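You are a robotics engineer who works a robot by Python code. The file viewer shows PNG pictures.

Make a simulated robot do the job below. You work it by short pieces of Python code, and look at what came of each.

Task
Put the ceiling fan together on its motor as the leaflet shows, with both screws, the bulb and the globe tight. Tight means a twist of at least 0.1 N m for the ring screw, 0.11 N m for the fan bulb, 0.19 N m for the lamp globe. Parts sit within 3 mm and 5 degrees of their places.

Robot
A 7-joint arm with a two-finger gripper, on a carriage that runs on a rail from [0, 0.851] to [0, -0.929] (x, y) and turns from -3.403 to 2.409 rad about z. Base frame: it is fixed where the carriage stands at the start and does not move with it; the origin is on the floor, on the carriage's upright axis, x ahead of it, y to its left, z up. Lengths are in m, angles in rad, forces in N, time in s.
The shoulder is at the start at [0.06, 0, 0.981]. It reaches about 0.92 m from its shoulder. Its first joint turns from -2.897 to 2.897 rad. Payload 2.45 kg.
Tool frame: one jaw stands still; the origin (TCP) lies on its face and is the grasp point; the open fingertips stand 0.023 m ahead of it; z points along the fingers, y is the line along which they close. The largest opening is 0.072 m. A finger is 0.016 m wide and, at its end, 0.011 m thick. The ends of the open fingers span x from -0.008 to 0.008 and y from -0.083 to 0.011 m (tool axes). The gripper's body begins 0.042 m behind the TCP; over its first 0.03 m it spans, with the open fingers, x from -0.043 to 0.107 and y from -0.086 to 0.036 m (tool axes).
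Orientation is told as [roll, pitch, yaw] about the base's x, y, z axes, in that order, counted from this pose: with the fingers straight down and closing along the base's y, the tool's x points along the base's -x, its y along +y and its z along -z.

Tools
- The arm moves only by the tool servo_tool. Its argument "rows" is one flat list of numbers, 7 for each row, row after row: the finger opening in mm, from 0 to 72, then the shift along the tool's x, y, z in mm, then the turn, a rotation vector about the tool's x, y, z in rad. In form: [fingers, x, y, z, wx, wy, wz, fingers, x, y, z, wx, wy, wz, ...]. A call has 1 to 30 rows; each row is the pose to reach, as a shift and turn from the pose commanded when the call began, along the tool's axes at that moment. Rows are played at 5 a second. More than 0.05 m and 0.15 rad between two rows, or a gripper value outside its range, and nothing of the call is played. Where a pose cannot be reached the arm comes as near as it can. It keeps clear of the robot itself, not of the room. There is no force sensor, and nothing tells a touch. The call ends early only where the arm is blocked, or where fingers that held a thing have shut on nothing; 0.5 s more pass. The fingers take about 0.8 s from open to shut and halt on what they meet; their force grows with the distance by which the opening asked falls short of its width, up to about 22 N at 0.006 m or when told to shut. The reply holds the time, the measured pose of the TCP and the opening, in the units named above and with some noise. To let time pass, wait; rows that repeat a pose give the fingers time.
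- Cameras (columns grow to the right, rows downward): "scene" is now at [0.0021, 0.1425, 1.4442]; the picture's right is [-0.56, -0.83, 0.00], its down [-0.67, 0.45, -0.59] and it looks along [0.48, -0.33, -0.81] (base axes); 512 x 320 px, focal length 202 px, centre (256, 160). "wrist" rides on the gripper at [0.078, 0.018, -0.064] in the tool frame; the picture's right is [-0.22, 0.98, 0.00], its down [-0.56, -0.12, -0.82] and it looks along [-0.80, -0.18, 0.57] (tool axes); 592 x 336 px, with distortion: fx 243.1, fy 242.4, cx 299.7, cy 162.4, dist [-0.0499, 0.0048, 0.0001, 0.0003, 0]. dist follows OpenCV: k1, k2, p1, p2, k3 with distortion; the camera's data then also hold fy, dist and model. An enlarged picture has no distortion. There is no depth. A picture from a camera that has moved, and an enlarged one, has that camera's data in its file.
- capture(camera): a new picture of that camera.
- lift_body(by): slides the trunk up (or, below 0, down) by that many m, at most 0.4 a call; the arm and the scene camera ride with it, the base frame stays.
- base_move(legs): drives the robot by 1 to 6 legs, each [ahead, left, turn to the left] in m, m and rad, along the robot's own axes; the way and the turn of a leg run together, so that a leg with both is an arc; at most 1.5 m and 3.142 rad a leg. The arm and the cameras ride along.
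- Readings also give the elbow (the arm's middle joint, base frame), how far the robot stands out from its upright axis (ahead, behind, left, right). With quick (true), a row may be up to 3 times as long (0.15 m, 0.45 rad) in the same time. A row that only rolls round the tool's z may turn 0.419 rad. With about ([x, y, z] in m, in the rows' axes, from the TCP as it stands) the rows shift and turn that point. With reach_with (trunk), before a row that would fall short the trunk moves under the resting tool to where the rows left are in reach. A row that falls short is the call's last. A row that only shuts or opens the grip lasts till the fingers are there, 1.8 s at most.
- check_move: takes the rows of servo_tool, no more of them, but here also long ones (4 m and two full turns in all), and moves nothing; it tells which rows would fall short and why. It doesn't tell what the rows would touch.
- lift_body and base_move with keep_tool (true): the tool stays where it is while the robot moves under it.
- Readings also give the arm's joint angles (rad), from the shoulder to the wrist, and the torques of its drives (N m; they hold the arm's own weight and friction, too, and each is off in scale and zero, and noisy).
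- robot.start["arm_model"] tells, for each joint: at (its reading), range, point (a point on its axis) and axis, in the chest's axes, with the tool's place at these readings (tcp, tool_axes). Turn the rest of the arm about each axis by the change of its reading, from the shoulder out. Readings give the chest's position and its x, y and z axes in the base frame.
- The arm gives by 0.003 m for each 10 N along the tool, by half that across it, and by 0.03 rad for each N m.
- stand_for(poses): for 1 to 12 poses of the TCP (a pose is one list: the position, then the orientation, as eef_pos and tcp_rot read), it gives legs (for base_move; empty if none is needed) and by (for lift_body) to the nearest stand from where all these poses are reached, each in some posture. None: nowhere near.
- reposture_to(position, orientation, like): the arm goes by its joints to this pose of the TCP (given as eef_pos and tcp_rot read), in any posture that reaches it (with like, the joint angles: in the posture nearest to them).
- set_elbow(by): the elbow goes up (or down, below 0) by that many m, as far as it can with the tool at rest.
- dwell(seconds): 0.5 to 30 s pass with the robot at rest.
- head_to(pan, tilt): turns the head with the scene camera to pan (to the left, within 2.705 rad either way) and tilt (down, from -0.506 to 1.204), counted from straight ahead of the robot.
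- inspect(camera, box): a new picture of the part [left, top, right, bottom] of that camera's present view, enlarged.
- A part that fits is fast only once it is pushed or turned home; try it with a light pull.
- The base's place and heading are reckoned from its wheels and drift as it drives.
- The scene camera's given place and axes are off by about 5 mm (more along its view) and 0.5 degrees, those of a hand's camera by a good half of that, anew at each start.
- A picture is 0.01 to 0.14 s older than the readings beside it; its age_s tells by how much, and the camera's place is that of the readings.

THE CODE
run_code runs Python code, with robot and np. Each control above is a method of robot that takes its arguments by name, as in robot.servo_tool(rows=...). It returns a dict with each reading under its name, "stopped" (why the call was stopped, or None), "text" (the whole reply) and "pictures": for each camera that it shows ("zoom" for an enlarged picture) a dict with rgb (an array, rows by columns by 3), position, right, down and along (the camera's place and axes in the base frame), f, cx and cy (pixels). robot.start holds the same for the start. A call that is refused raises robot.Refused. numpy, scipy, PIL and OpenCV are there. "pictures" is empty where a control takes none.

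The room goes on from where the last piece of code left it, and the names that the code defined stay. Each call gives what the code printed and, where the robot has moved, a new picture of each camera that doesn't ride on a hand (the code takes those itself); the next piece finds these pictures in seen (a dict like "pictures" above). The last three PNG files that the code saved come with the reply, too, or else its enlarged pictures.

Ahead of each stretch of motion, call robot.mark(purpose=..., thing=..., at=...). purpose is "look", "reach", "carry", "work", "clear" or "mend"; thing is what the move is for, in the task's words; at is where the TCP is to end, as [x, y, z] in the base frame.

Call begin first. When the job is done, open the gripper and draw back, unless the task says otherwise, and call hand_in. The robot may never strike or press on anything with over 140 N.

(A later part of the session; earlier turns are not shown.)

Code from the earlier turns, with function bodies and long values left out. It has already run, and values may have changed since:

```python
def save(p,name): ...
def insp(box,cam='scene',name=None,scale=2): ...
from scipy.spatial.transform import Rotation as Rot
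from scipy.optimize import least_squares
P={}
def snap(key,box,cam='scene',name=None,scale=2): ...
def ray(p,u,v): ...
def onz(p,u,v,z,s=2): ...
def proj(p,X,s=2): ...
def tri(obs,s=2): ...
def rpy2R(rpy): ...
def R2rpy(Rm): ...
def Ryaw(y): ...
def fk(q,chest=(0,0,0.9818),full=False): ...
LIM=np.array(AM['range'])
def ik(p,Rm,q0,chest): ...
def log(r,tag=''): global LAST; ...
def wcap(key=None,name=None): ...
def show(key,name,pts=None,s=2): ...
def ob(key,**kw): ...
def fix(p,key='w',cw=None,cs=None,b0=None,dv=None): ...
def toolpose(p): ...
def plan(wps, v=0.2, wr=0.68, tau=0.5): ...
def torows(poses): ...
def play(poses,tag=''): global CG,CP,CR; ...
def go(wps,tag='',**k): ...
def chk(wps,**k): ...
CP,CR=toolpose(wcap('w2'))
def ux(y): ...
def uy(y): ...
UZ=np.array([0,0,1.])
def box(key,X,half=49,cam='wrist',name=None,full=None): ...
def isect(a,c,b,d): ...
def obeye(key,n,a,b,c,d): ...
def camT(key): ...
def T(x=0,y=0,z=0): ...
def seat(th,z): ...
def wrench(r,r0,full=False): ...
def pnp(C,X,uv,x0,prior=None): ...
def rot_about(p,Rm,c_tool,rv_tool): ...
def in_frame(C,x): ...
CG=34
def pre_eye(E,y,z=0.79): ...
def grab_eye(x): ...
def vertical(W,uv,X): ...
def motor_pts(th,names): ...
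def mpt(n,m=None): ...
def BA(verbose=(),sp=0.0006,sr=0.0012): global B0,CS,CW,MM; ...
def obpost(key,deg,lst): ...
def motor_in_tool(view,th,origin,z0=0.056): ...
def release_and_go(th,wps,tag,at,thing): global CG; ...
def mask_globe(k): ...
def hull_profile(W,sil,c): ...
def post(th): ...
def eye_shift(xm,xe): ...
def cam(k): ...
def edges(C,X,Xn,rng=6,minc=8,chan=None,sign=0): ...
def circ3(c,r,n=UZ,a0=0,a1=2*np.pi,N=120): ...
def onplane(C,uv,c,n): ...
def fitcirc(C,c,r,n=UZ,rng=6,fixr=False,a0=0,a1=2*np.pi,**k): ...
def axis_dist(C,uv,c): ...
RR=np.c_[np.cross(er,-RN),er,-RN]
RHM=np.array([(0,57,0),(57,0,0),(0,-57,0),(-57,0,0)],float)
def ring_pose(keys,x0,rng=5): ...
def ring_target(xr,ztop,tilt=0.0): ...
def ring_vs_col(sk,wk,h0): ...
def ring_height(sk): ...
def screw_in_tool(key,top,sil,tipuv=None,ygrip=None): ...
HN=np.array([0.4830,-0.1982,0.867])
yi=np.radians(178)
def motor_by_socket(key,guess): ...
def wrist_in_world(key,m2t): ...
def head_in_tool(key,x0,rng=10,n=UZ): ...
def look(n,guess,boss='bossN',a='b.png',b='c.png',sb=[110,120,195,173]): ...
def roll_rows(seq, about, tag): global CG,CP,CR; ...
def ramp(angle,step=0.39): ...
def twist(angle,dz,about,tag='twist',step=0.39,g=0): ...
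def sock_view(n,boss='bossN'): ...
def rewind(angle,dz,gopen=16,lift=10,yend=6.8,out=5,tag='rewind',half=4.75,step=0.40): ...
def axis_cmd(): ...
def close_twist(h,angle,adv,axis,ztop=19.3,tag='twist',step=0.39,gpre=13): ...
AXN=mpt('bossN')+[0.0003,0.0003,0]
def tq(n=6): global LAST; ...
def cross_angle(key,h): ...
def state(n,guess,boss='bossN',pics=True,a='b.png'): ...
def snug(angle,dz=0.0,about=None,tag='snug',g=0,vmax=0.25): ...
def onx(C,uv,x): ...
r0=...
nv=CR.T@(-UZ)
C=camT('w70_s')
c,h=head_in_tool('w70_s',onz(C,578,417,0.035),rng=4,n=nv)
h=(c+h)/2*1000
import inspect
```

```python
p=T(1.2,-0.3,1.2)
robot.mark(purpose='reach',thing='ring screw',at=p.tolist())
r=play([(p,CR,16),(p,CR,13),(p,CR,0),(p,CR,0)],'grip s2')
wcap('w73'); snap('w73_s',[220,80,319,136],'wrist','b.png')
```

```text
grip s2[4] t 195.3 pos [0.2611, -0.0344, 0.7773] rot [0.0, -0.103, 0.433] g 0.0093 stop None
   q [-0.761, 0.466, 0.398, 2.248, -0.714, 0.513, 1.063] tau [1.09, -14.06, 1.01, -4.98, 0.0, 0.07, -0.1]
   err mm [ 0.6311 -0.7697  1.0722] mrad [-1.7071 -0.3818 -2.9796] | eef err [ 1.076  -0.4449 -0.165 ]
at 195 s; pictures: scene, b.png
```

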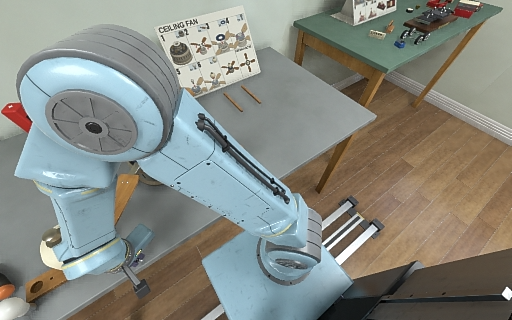

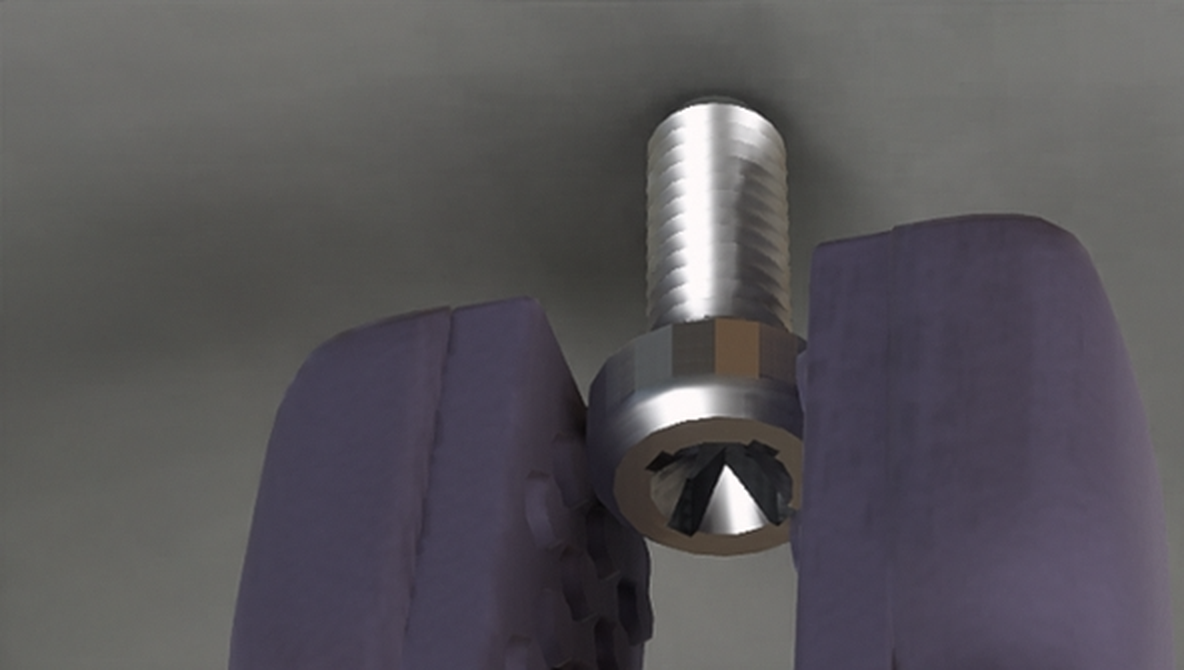

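```python
def screw_in_tool2(key,top,sil,tipuv=None,n=UZ):
    C=camT(key); c,c2=head_in_tool(key,onz(C,*top,0.0185),rng=4,n=n)
    def f(t):
        a=np.array([t[0],t[1],1.]); a/=np.linalg.norm(a); res=[]
        for uv in sil:
            o,d=ray(C,uv[0]/2,uv[1]/2); m=np.cross(d,a); res.append(1000*(abs((c2-o)@m)/np.linalg.norm(m)-0.00308))
        if tipuv is not None:
            X=circ3(c2+0.0191*a,0.003,a); res.append((proj(C,X)[:,1].min()-tipuv)/23)
        return res
    s=least_squares(f,[0,0]); a=np.r_[s.x,1]; a/=np.linalg.norm(a); print('axis',a,'res',s.fun); return c2,a
print('nv',nv)
h2,a2=screw_in_tool2('w73_s',(722,486),[(647,180),(648,300),(789,180),(792,300)],101,n=nv)
snap('s73_l',[150,0,270,100],'scene','a.png')
print([k for k in P if 'leaf' in k or k.endswith('_l')])
print(list(P.keys()))
```

```text
nv [0.1045 0.     0.9945]
head r 4.37 n 90 md 0.055 | by size [ 0.9264 -4.3652 17.947 ]
axis [ 0.074  -0.0365  0.9966] res [-0.0136 -0.0808 -0.0256 -0.06    0.0056]
['w1_leaf', 'w18_l', 's73_l']
['w0_motor', 'w0_bl', 'w0_drv', 's0_motor', 's0_drv', 's0_bl', 's0_bulb', 's0_scr', 'w0_b1', 'w0_ring', 's0_scr2', 's0_globe', 'w0_globe', 'w0_fing', 'w0_fing2', 'w0_fing3', 'w0', 's0', 'w1', 's1', 's1_motor', 'w1_leaf', 'w1_ring', 's1_globe', 's1_drv', 's1_ring', 's1_b1', 's1_b2', 'w1_b4', 'w1_b23', 'w1_b1', 'w1_motor', 's1_bulb', 's1_scr2', 'w2', 'w2_b4', 'w2_b23', 'w3', 'w3_b4', 'w3_b3', 'w3_ring', 'w3_e4', 'w3_e3', 'w4', 'w4_e', 'w4_r', 'w4_r3', 's4_b', 'w5', 'w5_e', 'w6', 'w6_e', 'w6_f', 'w6_e3', 'w7', 'w7_e', 'w8', 'w8_e', 'w9', 'w9_e', 'w9_p', 'w9_s', 's9_m', 'w9_k', 'w10', 'w10_p', 's10_m', 'w10_k', 'w11', 'w11_e', 's11_m', 'w12', 'w12_e', 's12_m', 's12_b', 'w13', 'w13_e', 's13_m', 'w14', 'w14_e', 's14_m', 'w15', 'w15_e', 's15_m', 'w16', 'w16_e', 'w17',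 'w17_e', 'w18', 'w18_e', 's18_m', 'w18_d', 'w18_p', 'w18_l', 'w19', 'w19_e', 'w20', 'w20_e', 'w21', 'w21_e', 'w22', 'w22_e', 's22_m', 'w23', 'w23_e', 'w24', 'w24_e', 's24_m', 'w25', 'w25_e', 's25_g', 's25_b', 'w25_t', 'w26', 'w26_e', 'w27', 'w27_e', 'w27_g', 'w27_s', 'w28', 'w28_e', 's28_g', 's28_m', 's29_g', 'w30', 'w30_e', 's30_g', 'w31', 'w31_e', 'w31_c', 'w32', 'w32_e', 's32_m', 'w33', 'w33_r', 's33_m', 'w33_h', 'w34', 'w34_r', 'w34_h', 'w35', 'w35_r', 'w35_h', 'w35_f', 'w36', 'w36_r', 'w36_h', 'w37', 'w37_r', 'w37_h', 'w37_p1', 'w37_p2', 'w37_d', 'w38', 'w38_r', 'w38_h', 'w38_c', 's38_m', 'w39', 'w39_c', 's39_m', 'w40', 's40_m', 'w40_p', 'w40_h', 'w40_f', 'w40_c', 'w41', 'w41_s', 's41_s', 'w41_b', 'w42', 'w42_s', 'w43', 'w43_s', 'w44', 'w44_s', 's44_m', 'w44_c', 'w44_g', 'w45', 'w45_s', 'w45_c', 's45_m', 'w46', 'w46_c', 'w46_s', 'w47', 'w47_s', 'w47_c', 's47_m', 'w48', 'w48_s', 'w48_c', 's48_m', 'w49', 'w49_s', 'w49_c', 's49_m', 'w50', 'w50_s', 'w50_c', 's50_m', 'w51', 'w51_s', 'w51_c', 's51_m', 'w52', 'w52_s', 'w52_c', 's52_m', 'w53', 'w53_s', 'w53_c', 's53_m', 'w54', 'w54_s', 'w54_c', 's54_m', 'w55', 'w55_s', 'w55_c', 's55_m', 'w56', 'w56_s', 'w56_c', 's56_m', 'w57', 'w57_s', 'w57_c', 's57_m', 'w58', 'w58_s', 'w58_c', 's58_m', 'w59', 'w59_s', 'w59_c', 's59_m', 'w60', 'w60_s', 'w60_c', 's60_m', 'w61', 'w61_s', 'w61_c', 's61_m', 'w62', 'w62_s', 'w62_c', 's62_m', 'w63', 'w63_s', 'w63_c', 's63_m', 'w64', 'w64_s', 'w64_c', 's64_m', 'w65', 'w65_s', 'w65_c', 's65_m', 'w66', 'w66_s', 'w66_c', 's66_m', 'w67', 'w67_s', 'w67_c', 's67_m', 'w68', 'w68_s', 'w68_c', 's68_m', 'w69', 'w69_s', 'w69_c', 's69_m', 's69_b', 's69_t', 'w70', 'w70_s', 's70_t', 'w70_b', 'w70_g', 'w71', 'w71_s', 'w72', 'w72_s', 'w73', 'w73_s', 's73_l']
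at 195 s; pictures: a.png
```

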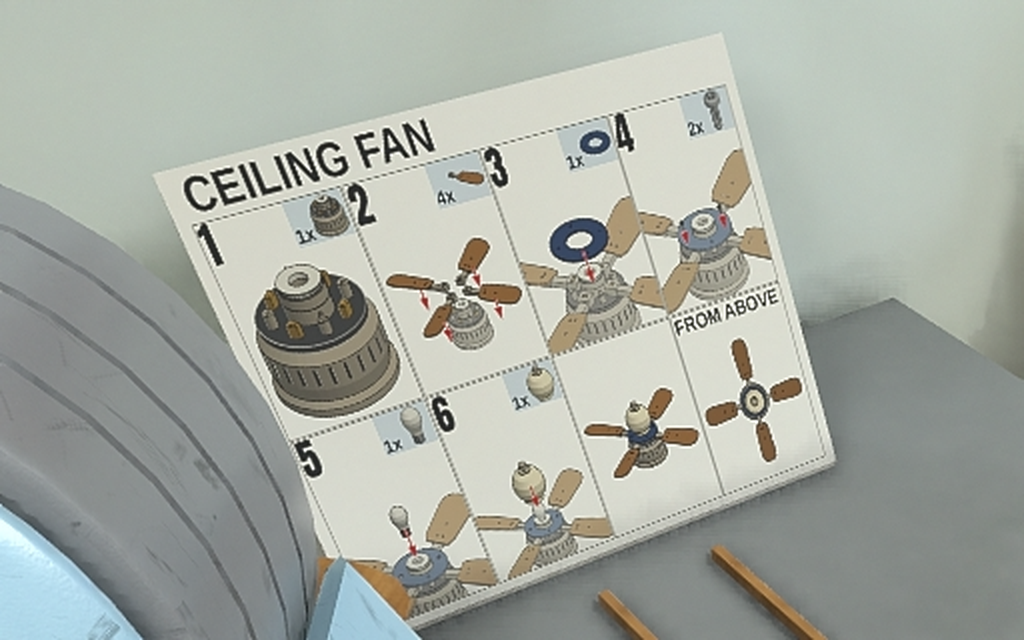

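```python
def R_for(axis_t,yaw):
    # tool orientation with axis_t (tool axes) pointing straight down
    a=axis_t/np.linalg.norm(axis_t); rv=np.cross(a,UZ); s=np.linalg.norm(rv); rv=rv/max(s,1e-9)*np.arcsin(s)
    return Ryaw(yaw)@Rot.from_rotvec(rv).as_matrix()
print(HN,AXN,mpt('bossN'),mpt('bossF'),yi)
HF=mpt('bossF')+(AXN-mpt('bossN'))*[1,1,0]
Ri=R_for(a2,np.radians(190)); print(Ri@a2)
tip2=h2+0.0195*a2
pin2=np.r_[HF[:2],0.881]-Ri@tip2
Rmid=R_for(a2,np.radians(165))
wps=[(T(0,0,-25),CR,0,0.1),(T(0,0,-155),CR,0),(np.r_[pin2[:2],0.96],Rmid,0),(pin2,Ri,0,0.1)]
print([w_[0] for w_ in wps]); chk(wps)
```

```text
[ 0.483  -0.1982  0.867 ] [ 0.4834 -0.1977  0.8591] [ 0.4831 -0.198   0.8591] [ 0.597  -0.198   0.8591] 3.1066860685499065
[-0.  0. -1.]
[array([ 0.2577, -0.0351,  0.8023]), array([ 0.2453, -0.0408,  0.9316]), array([ 0.5983, -0.2013,  0.96  ]), array([ 0.5983, -0.2013,  0.9186])]
29 rows; every row is in reach
at 195 s; pictures: scene
```

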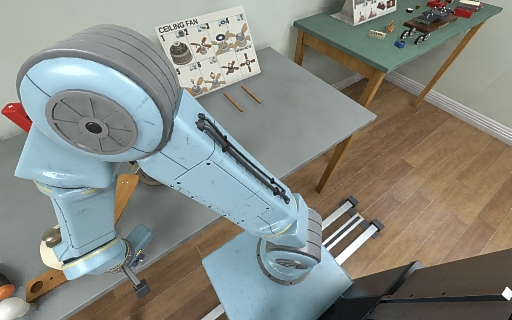

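```python
robot.mark(purpose='carry',thing='ring screw',at=pin2.tolist())
r=go(wps,'carry s2')
look(74,None); m2t=sock_view(74,'bossF'); show('w74','a.png')
```

```text
carry s2[29] t 201.5 pos [0.5997, -0.2022, 0.9179] rot [0.033, -0.075, -2.971] g 0.0093 stop None
   q [0.227, 0.871, 1.119, 1.342, -1.302, 1.773, -3.005] tau [0.65, -19.45, 5.0, -5.5, 0.22, -0.04, -0.07]
   err mm [-0.7062 -0.348   0.7329] mrad [ 2.658   4.462  -4.2481] | eef err [ 1.3624 -0.874  -0.7136]
47 0.057 sock [-54.6726 -15.1144  37.5746] boss [ 3.2884 -6.222  59.3807]
at 202 s; pictures: scene, b.png, c.png, a.png
```

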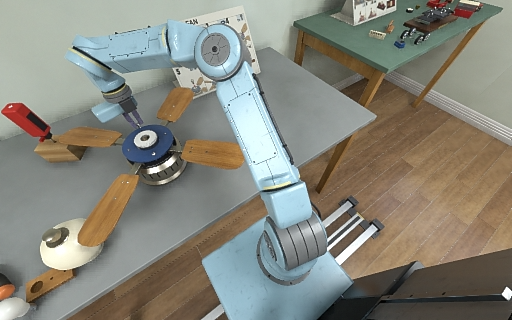

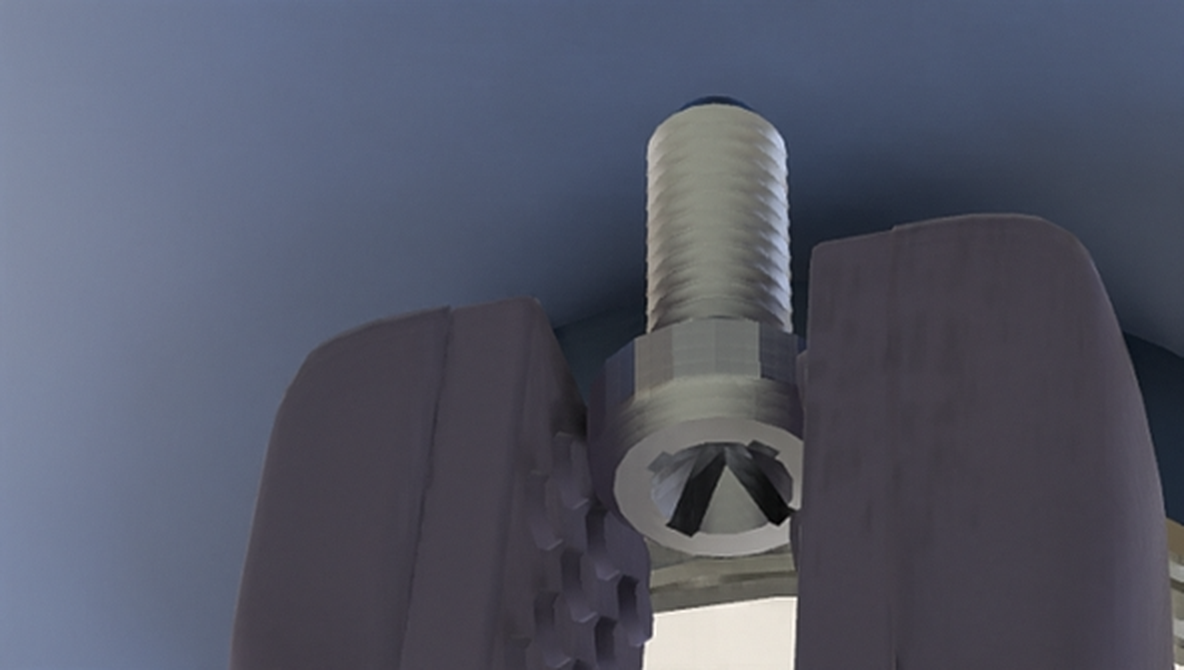

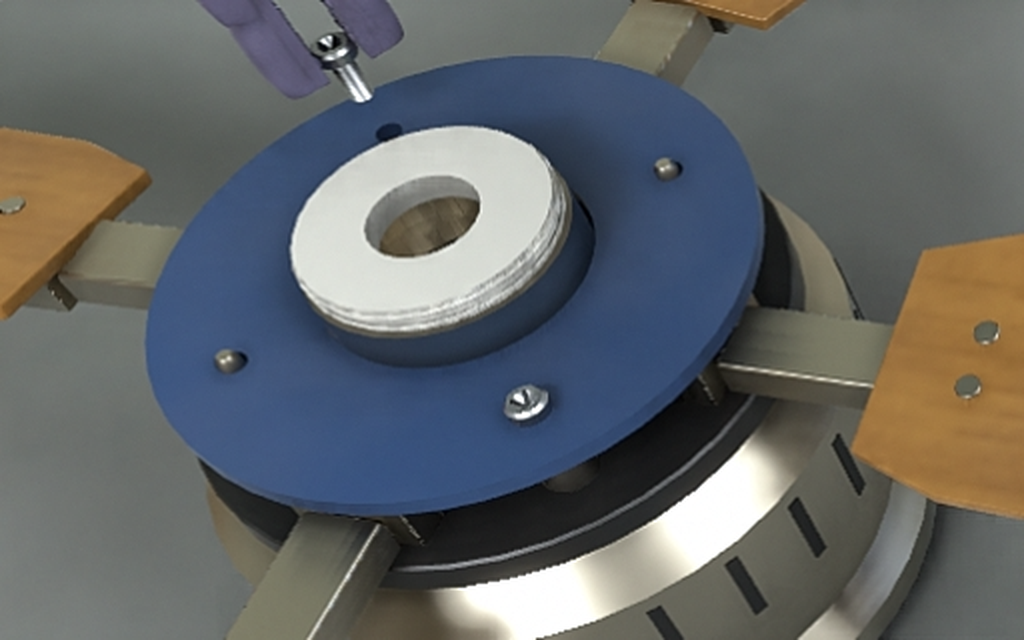

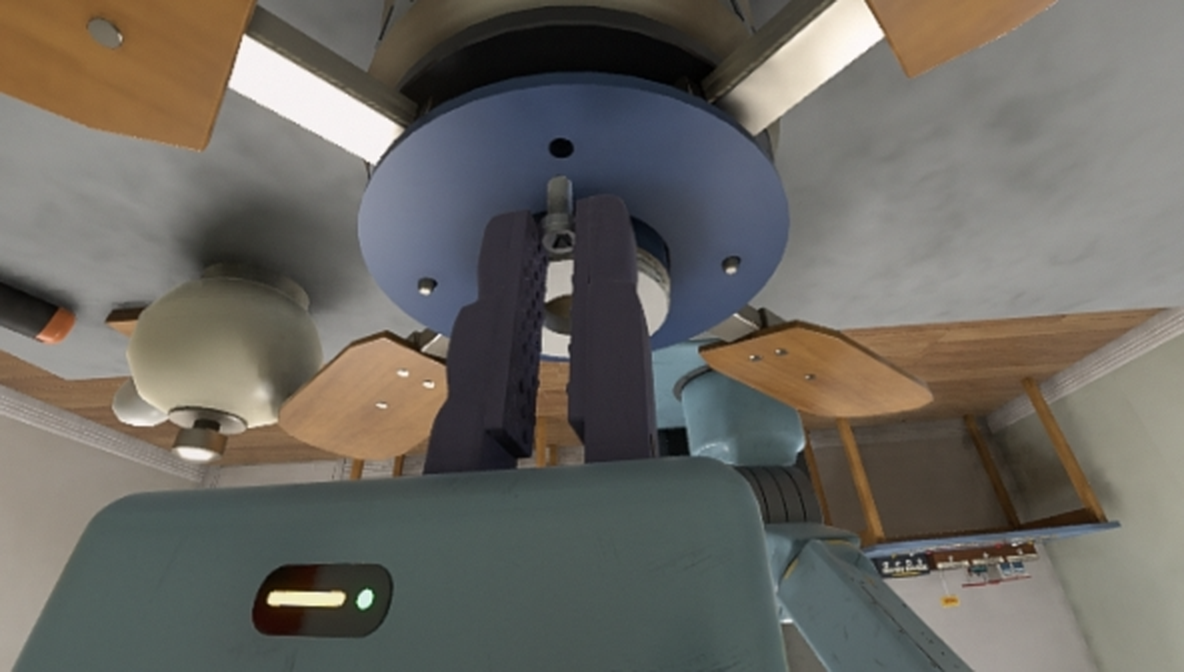

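```python
print(RR,RHM)
snap('w74_h',[230,60,329,116],'wrist','a.png')
C=camT('w74_h'); tp,tR=toolpose(P['w74']); n_=tR.T@(-UZ)
g=m2t(mpt('bossF')+[0,0,0.0079]); c,r_,nn,md,uv=fitcirc(C,g,0.0034,n_,rng=12,minc=4); print(1000*g,1000*c,1000*r_,nn,md)
t=(c-h2)@a2; print('axis pt',1000*(h2+t*a2),'off',1000*(c-h2-t*a2))
print(ring_height('s74_m'))
# scene view check: screw head, tip, hole
S=fix(P['s74_m'],'s')
Wq,t2m=wrist_in_world('w74_h',m2t)
for nm,X in dict(head=h2,tip=tip2,hole=c).items(): print(nm,t2m(X),proj(S,t2m(X)))
print(proj(S,mpt('sock')))
```

```text
[[-1.      0.0085  0.0021]
 [ 0.0087  0.9922  0.1242]
 [-0.001   0.1242 -0.9923]] [[  0.  57.   0.]
 [ 57.   0.   0.]
 [  0. -57.   0.]
 [-57.   0.   0.]]
[ 2.6729 -5.9607 51.509 ] [ 3.2847 -5.1877 51.4869] 3.476781645825793 120 0.01572008720777821
axis pt [ 3.4142 -5.5915 51.4625] off [-0.1295  0.4038  0.0244]
(array([ 0.5396, -0.198 ,  0.8851]), [array([ 0.5967, -0.1984,  0.8671]), array([ 0.4827, -0.1985,  0.8661])])
head [ 0.5979 -0.1984  0.9007] [[327.5638  38.723 ]]
tip [ 0.5978 -0.1983  0.8812] [[362.4686  92.644 ]]
hole [ 0.5977 -0.1987  0.867 ] [[388.3494 129.5941]]
[[422.1591 215.0491]]
at 202 s; pictures: a.png
```

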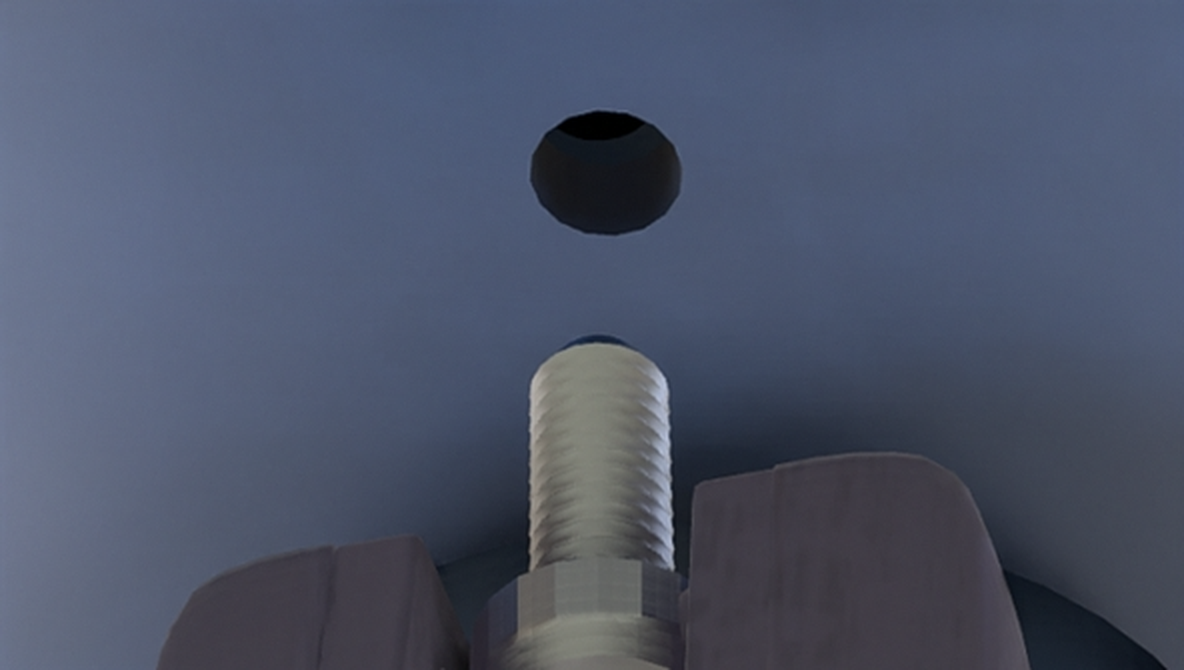

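```python
r0=LAST
p=T(-0.3,0.3,0)-[0,0,0.0155]
robot.mark(purpose='carry',thing='ring screw',at=(p-[0,0,0.011]).tolist())
r=go([(p,CR,0,0.03)],'lower s2'); print(wrench(r,r0))
look(75,None); m2t=sock_view(75,'bossF')
```

```text
lower s2[6] t 203.3 pos [0.5986, -0.2014, 0.9026] rot [0.035, -0.074, -2.975] g 0.0093 stop None
   q [0.23, 0.887, 1.115, 1.37, -1.299, 1.731, -2.971] tau [1.02, -20.04, 5.69, -6.23, 0.23, 0.12, -0.13]
   err mm [-0.7929 -0.4598 -1.0577] mrad [ 2.7326  4.9633 -4.6875] | eef err [ 0.5047  0.2727 -0.5467]
[-0.3859 -0.5273  2.7989]
46 0.049 sock [-53.3311 -12.7527  20.6947] boss [ 4.6443 -3.8799 42.4704]
at 203 s; pictures: scene, b.png, c.png
```

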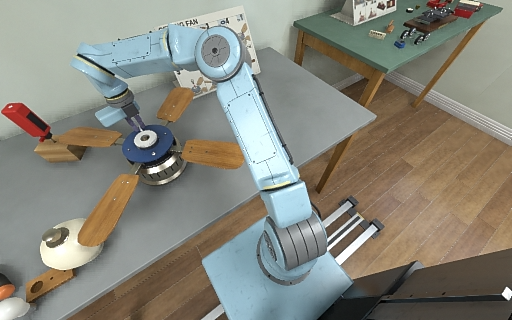

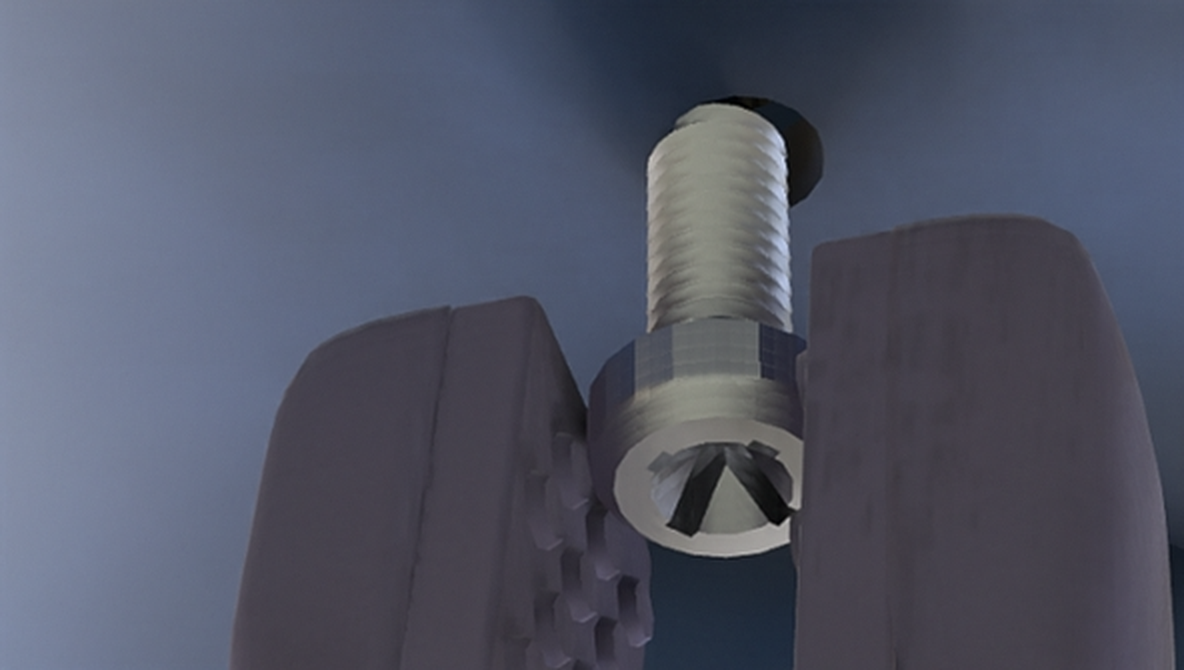

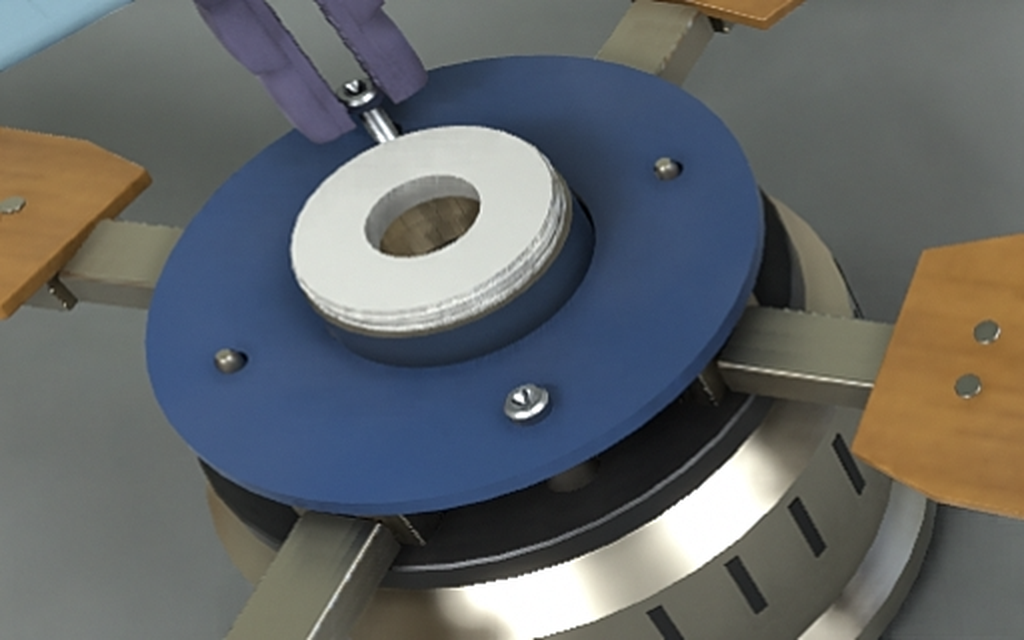

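```python
p=T(1.8,1.5,0)-[0,0,0.002]
r=go([(p,CR,0,0.02)],'centre s2',tau=0.3); print(wrench(r,r0))
look(76,None); m2t=sock_view(76,'bossF'); b=m2t(mpt('bossF')); t=(b-h2)@a2; print('off',1000*(b-h2-t*a2),'head above boss',1000*t)
```

```text
centre s2[3] t 204.3 pos [0.5996, -0.2015, 0.9018] rot [0.033, -0.079, -2.973] g 0.0093 stop None
   q [0.229, 0.892, 1.11, 1.367, -1.3, 1.73, -2.972] tau [0.97, -19.88, 5.1, -6.39, 0.06, -0.1, -0.11]
   err mm [-1.4692  1.2923 -0.9596] mrad [ 1.0996  4.0346 -4.4738] | eef err [-0.5258  1.3393  0.7317]
[ 0.8321 -0.4557  1.7219]
49 0.056 sock [-56.0815 -13.7904  18.8723] boss [ 1.8795 -4.953  40.7007]
off [-0.7312  0.2424  0.0631] head above boss 22.76812168452548
at 204 s; pictures: scene, b.png, c.png
```

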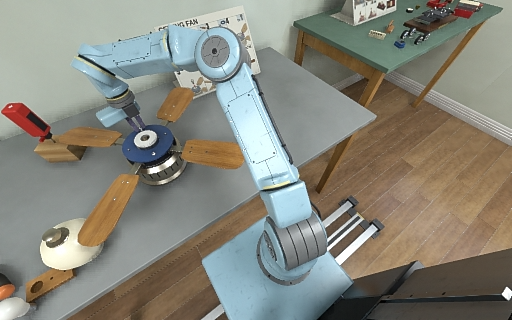

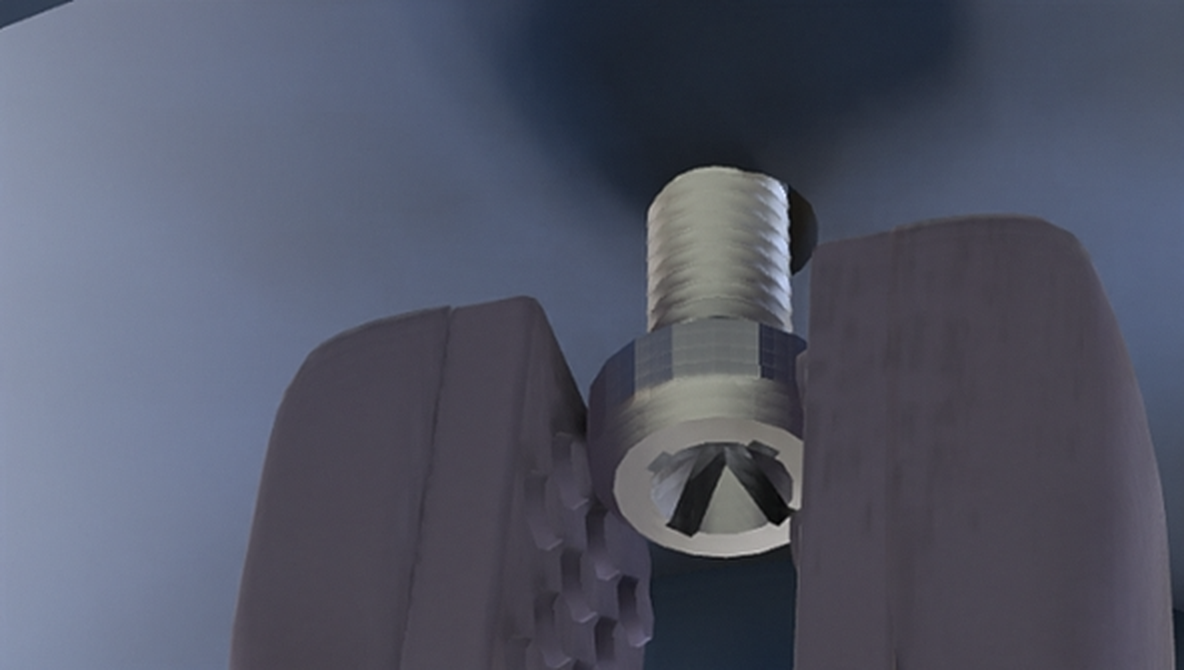

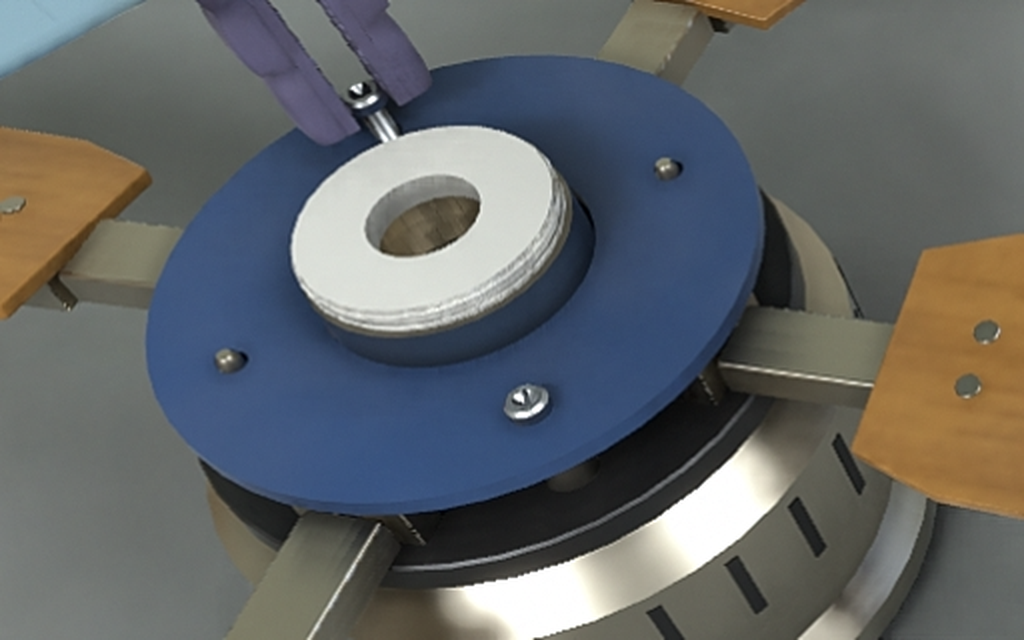

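```python
r1=LAST
p=T(-0.2,0.7,0)-[0,0,0.0082]
r=go([(p,CR,0,0.02)],'insert s2',tau=0.4); print(wrench(r,r1))
look(77,None); m2t=sock_view(77,'bossF'); b=m2t(mpt('bossF')); t=(b-h2)@a2; print('off',1000*(b-h2-t*a2),'head above boss',1000*t)
```

```text
insert s2[4] t 205.2 pos [0.5988, -0.2018, 0.8927] rot [0.032, -0.079, -2.973] g 0.0093 stop None
   q [0.234, 0.899, 1.112, 1.386, -1.299, 1.707, -2.953] tau [1.92, -19.62, 4.4, -6.52, -0.54, -0.16, -0.11]
   err mm [-0.2451  2.077  -0.2629] mrad [ 5.6057  3.2224 -5.6042] | eef err [-1.2518  1.7624 -0.2086]
[ 1.3827 -2.0759 -0.4571]
45 0.053 sock [-54.8158 -13.3823  10.9117] boss [ 3.1192 -4.499  32.7905]
off [ 1.086   0.4117 -0.0656] head above boss 14.960017710660216
at 205 s; pictures: scene, b.png, c.png
```

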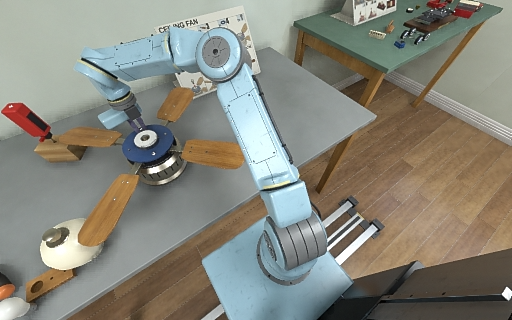

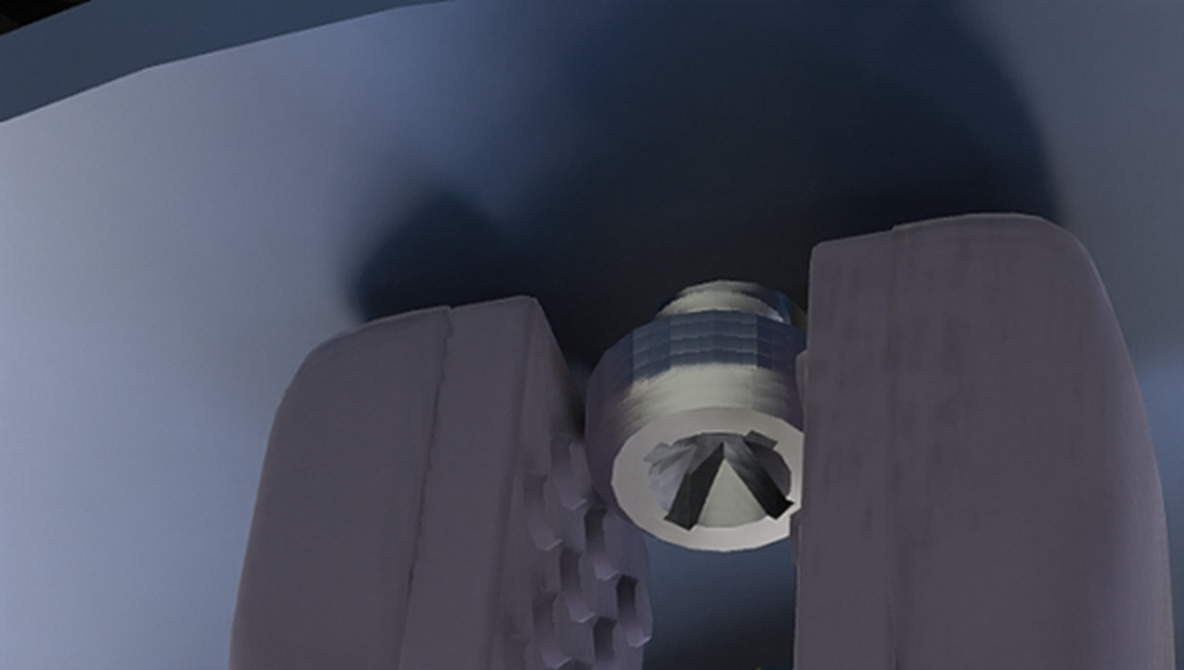

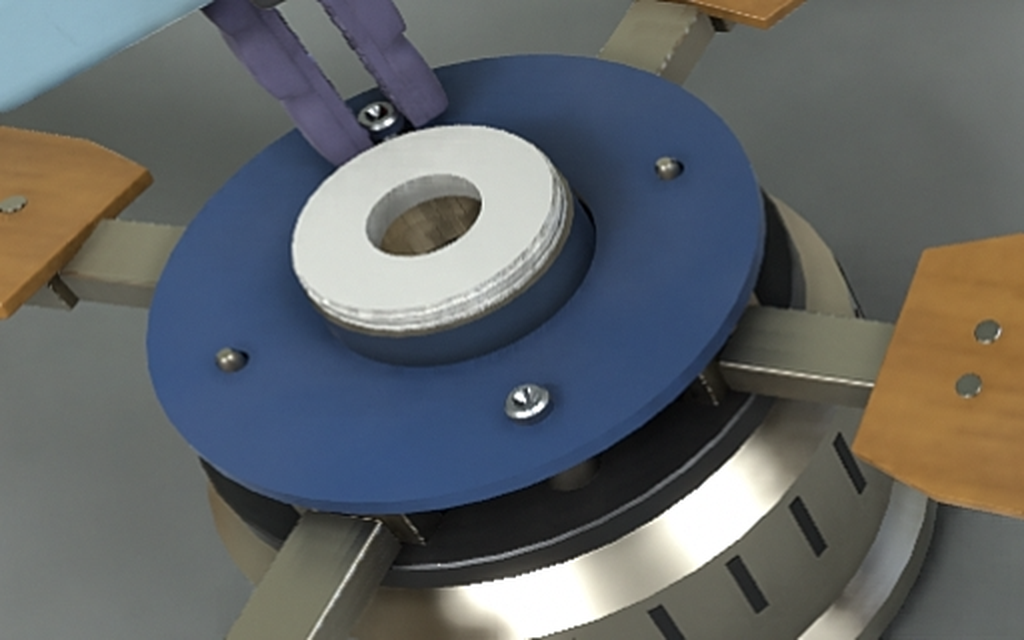

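```python
tp,tR=toolpose(P['w77']); n_=tR.T@(-UZ)
hh=head_in_tool('w77_s',h2,rng=6,n=n_)[1]
print('cmd head',CP+CR@h2,'meas',tp+tR@h2,np.array(LAST['eef_pos'])+tR@h2,'HF',HF)
def twist_poses(c_t,angle,dz,dxy=(0,0),step=0.145,g=0):
    c0=CP+CR@c_t; out=[]; S_=ramp(angle,step)
    for s in S_:
        R_=Rot.from_rotvec([0,0,-angle*s]).as_matrix()@CR; c=c0+np.r_[np.array(dxy)*min(1,s*angle/0.6),-dz*s]/1000
        out.append((c-R_@c_t,R_,g))
    return out
ps=twist_poses(h2,2*np.pi,1.4)
print(len(ps),robot.check_move(rows=torows(ps[::-1][::2][::-1]))['text'])
```

```text
head r 4.288 n 94 md 0.014 | by size [ 0.4761 -4.6392 18.8984]
cmd head [ 0.599  -0.2     0.8748] meas [ 0.5987 -0.1978  0.8746] [ 0.5977 -0.1981  0.8746] HF [ 0.5973 -0.1977  0.8591]
45 every row is in reach
at 205 s; pictures: scene
```

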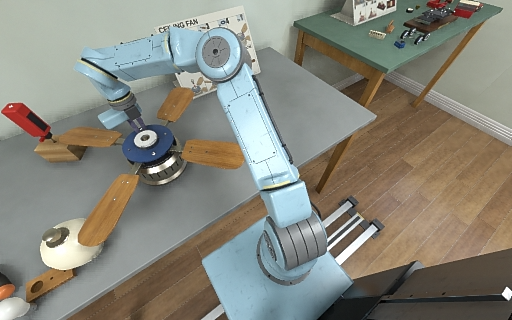

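```python
hc2=np.array([0.0008,-0.0046,0.0184])
ps=twist_poses(hc2,2*np.pi,1.7,(-1.2,1.8))
robot.mark(purpose='work',thing='ring screw',at=ps[-1][0].tolist())
r=play(ps,'start s2')
look(78,None); m2t=sock_view(78,'bossF'); b=m2t(mpt('bossF'))
tp,tR=toolpose(P['w78']); n_=tR.T@(-UZ)
hh=head_in_tool('w78_s',hc2,rng=10,n=n_)[1]; t=(b-hh)@n_; print('off',1000*(b-hh-t*n_),'head above boss',1000*t)
```

```text
start s2[30] t 211.6 pos [0.5997, -0.1954, 0.8914] rot [0.042, -0.074, -0.901] g 0.0093 stop None
   q [-0.031, 0.641, 0.527, 1.491, -0.771, 1.248, 1.206] tau [2.08, -18.58, 0.92, -6.17, -0.13, 0.27, -0.11]
   err mm [-0.1943  0.0821  0.8866] mrad [ 0.2217 -5.1634 -3.6845] | eef err [-0.6195 -0.2995 -0.3688]
start s2[15] t 214.9 pos [0.5972, -0.2022, 0.8918] rot [0.033, -0.071, -2.971] g 0.0093 stop None
   q [-0.304, 0.644, 0.054, 1.393, -0.456, 1.4, 2.932] tau [0.64, -19.11, -0.14, -6.96, 0.18, 0.13, -0.11]
   err mm [ 0.2201 -0.8123  0.3539] mrad [ 4.7983 -1.3024 -3.9215] | eef err [-1.6518 -0.4376  0.5914]
43 0.055 sock [-55.7127 -13.9435  10.0008] boss [ 2.1134 -5.0153 32.1477]
head r 4.323 n 96 md 0.019 | by size [ 0.5937 -4.642  18.7103]
off [ 0.5481  0.0588 -0.0376] head above boss 13.516929156052134
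at 215 s; pictures: scene, b.png, c.png
```

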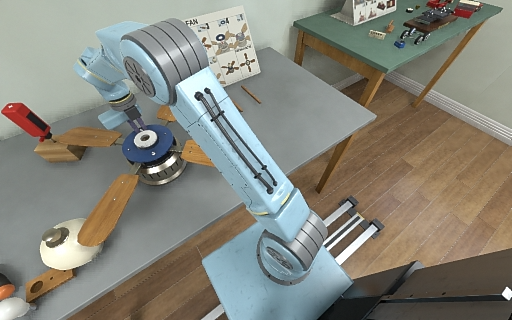

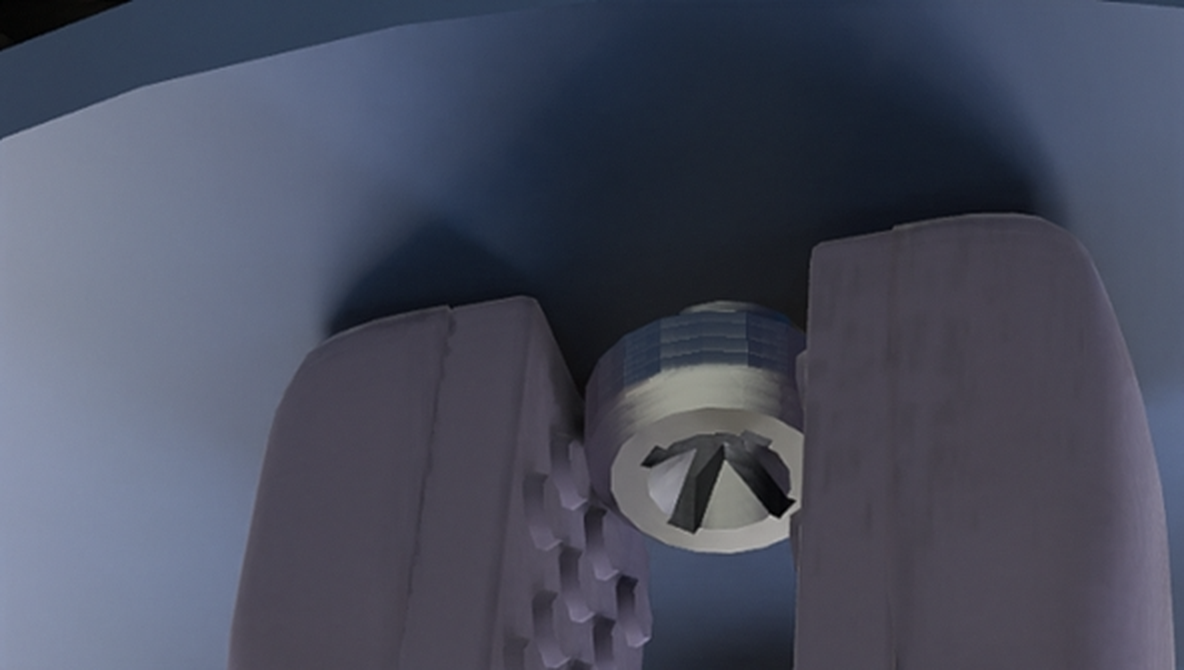

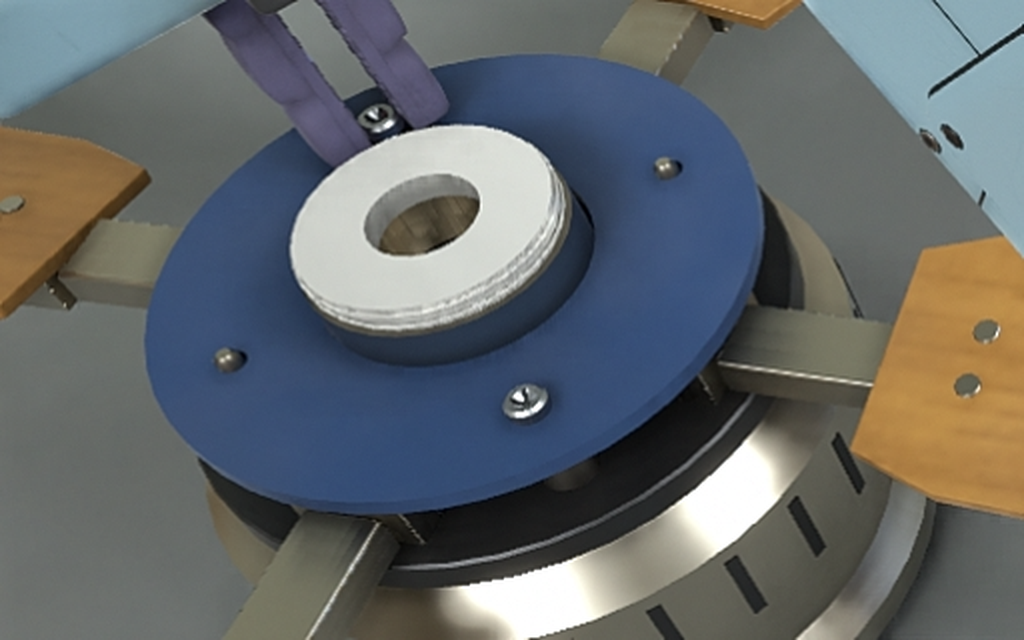

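```python
r1=LAST
p=CP+[0,0,0.0028]
robot.mark(purpose='work',thing='ring screw',at=p.tolist())
r=play([(p,CR,0)],'pull test'); print(wrench(r,r1))
look(79,None,b=None); m2t=sock_view(79,'bossF'); b=m2t(mpt('bossF'))
tp,tR=toolpose(P['w79']); n_=tR.T@(-UZ)
hh=head_in_tool('w79_s',hc2,rng=10,n=n_)[1]; t=(b-hh)@n_; print('off',1000*(b-hh-t*n_),'head above boss',1000*t)
snap('s79_d',[0,95,110,170],'scene','c.png'); show('w37_d','a.png')
```

```text
pull test[1] t 215.4 pos [0.5972, -0.2022, 0.8918] rot [0.036, -0.074, -2.975] g 0.0093 stop None
   q [-0.328, 0.642, 0.014, 1.391, -0.433, 1.403, 2.911] tau [1.05, -23.07, 0.03, -9.51, 0.23, 0.15, -0.14]
   err mm [ 0.2421 -0.7828 -2.339 ] mrad [ 3.2685 -0.0086 -2.9761] | eef err [-1.6518 -0.4376 -2.2086]
[0.5214 0.4099 7.5584]
44 0.042 sock [-56.0558 -13.9284  10.2848] boss [ 1.7956 -4.978  32.3566]
head r 4.321 n 97 md 0.018 | by size [ 0.5484 -4.6647 18.763 ]
off [ 0.2451  0.1407 -0.0134] head above boss 13.651410156292846
at 215 s; pictures: scene, b.png, c.png, a.png
```

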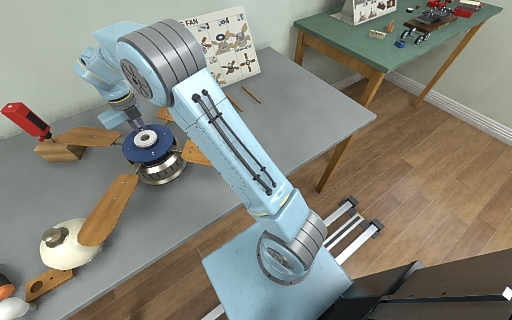

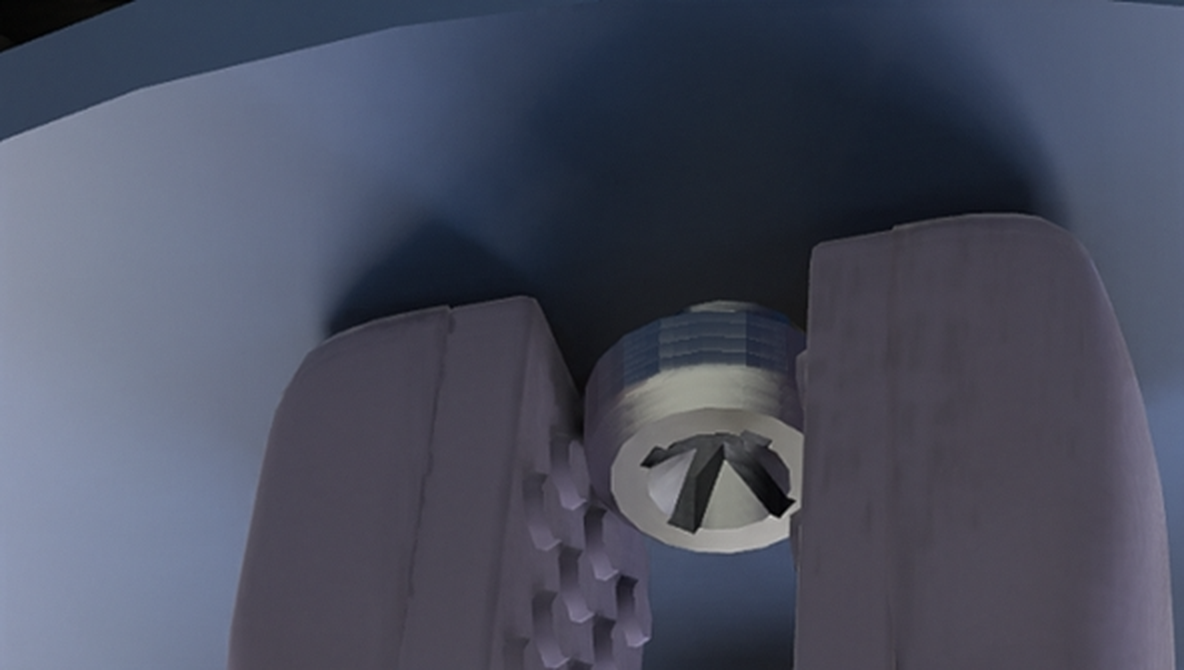

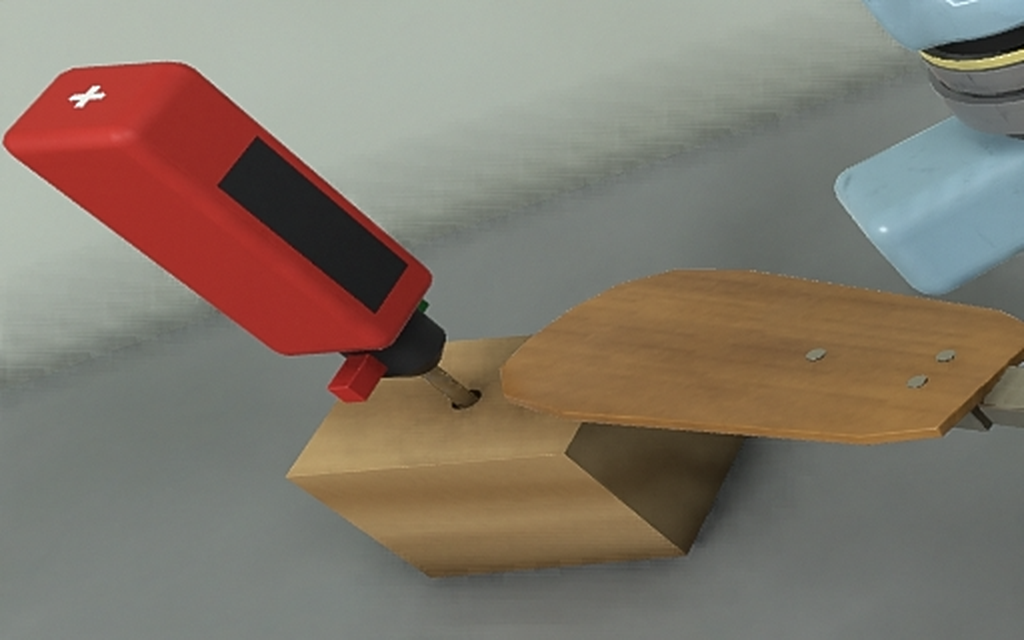

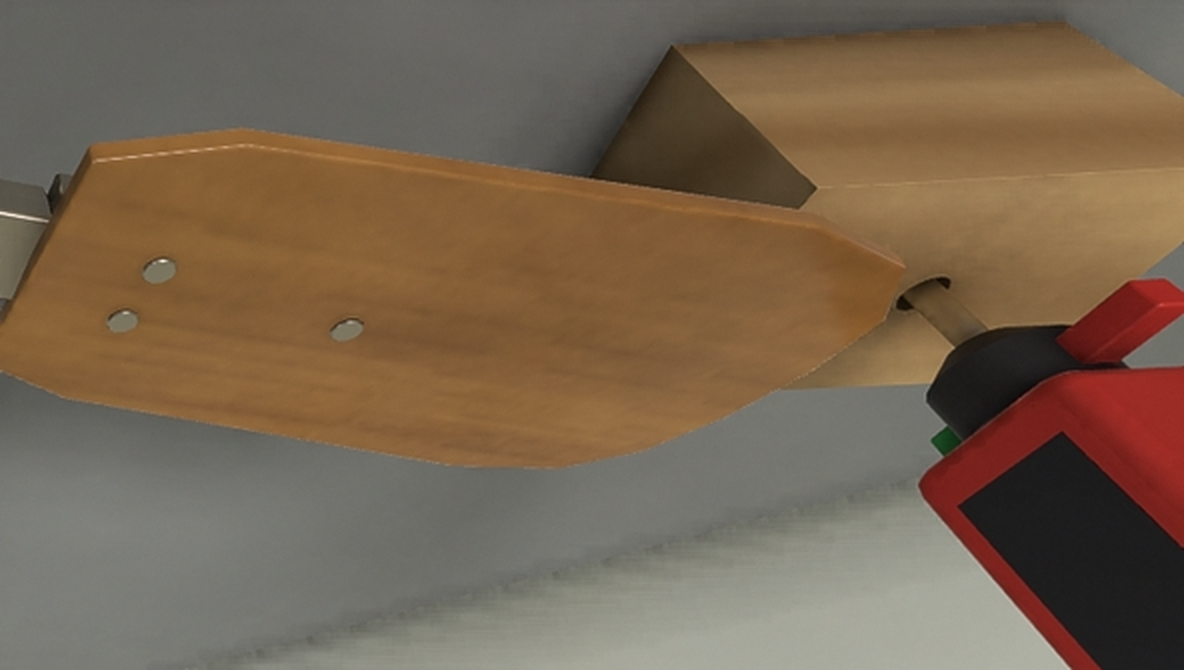

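```python
print(LIM)
S=fix(P['s79_d'],'s')
top=[onz(S,*uv,0.9656) for uv in [(87,97),(12,135),(68,72),(180,66),(128,134)]]
print(np.array(top)); print([np.linalg.norm(top[i]-top[i%4+1]) for i in range(1,5)])
print([onz(S,*uv,0.809) for uv in [(287,476),(565,453),(466,399)]])
show('s1_drv','a.png'); show('w0_drv','b.png'); show('w18_d','c.png')
```

```text
[[-2.8623  2.8623]
 [-1.4661  2.0595]
 [-2.5656  2.5656]
 [ 0.0349  2.5656]
 [-2.8623  2.8623]
 [-2.8623  2.8623]
 [-3.002   3.002 ]]
[[0.7901 0.0747 0.9656]
 [0.7808 0.0948 0.9656]
 [0.8099 0.0802 0.9656]
 [0.7916 0.0488 0.9656]
 [0.7592 0.0635 0.9656]]
[np.float64(0.03257660717322113), np.float64(0.03628002691542349), np.float64(0.03554365788105001), np.float64(0.0380693170356443)]
[array([0.7865, 0.1361, 0.809 ]), array([0.736 , 0.0442, 0.809 ]), array([0.7921, 0.074 , 0.809 ])]
at 215 s; pictures: a.png, b.png, c.png
```

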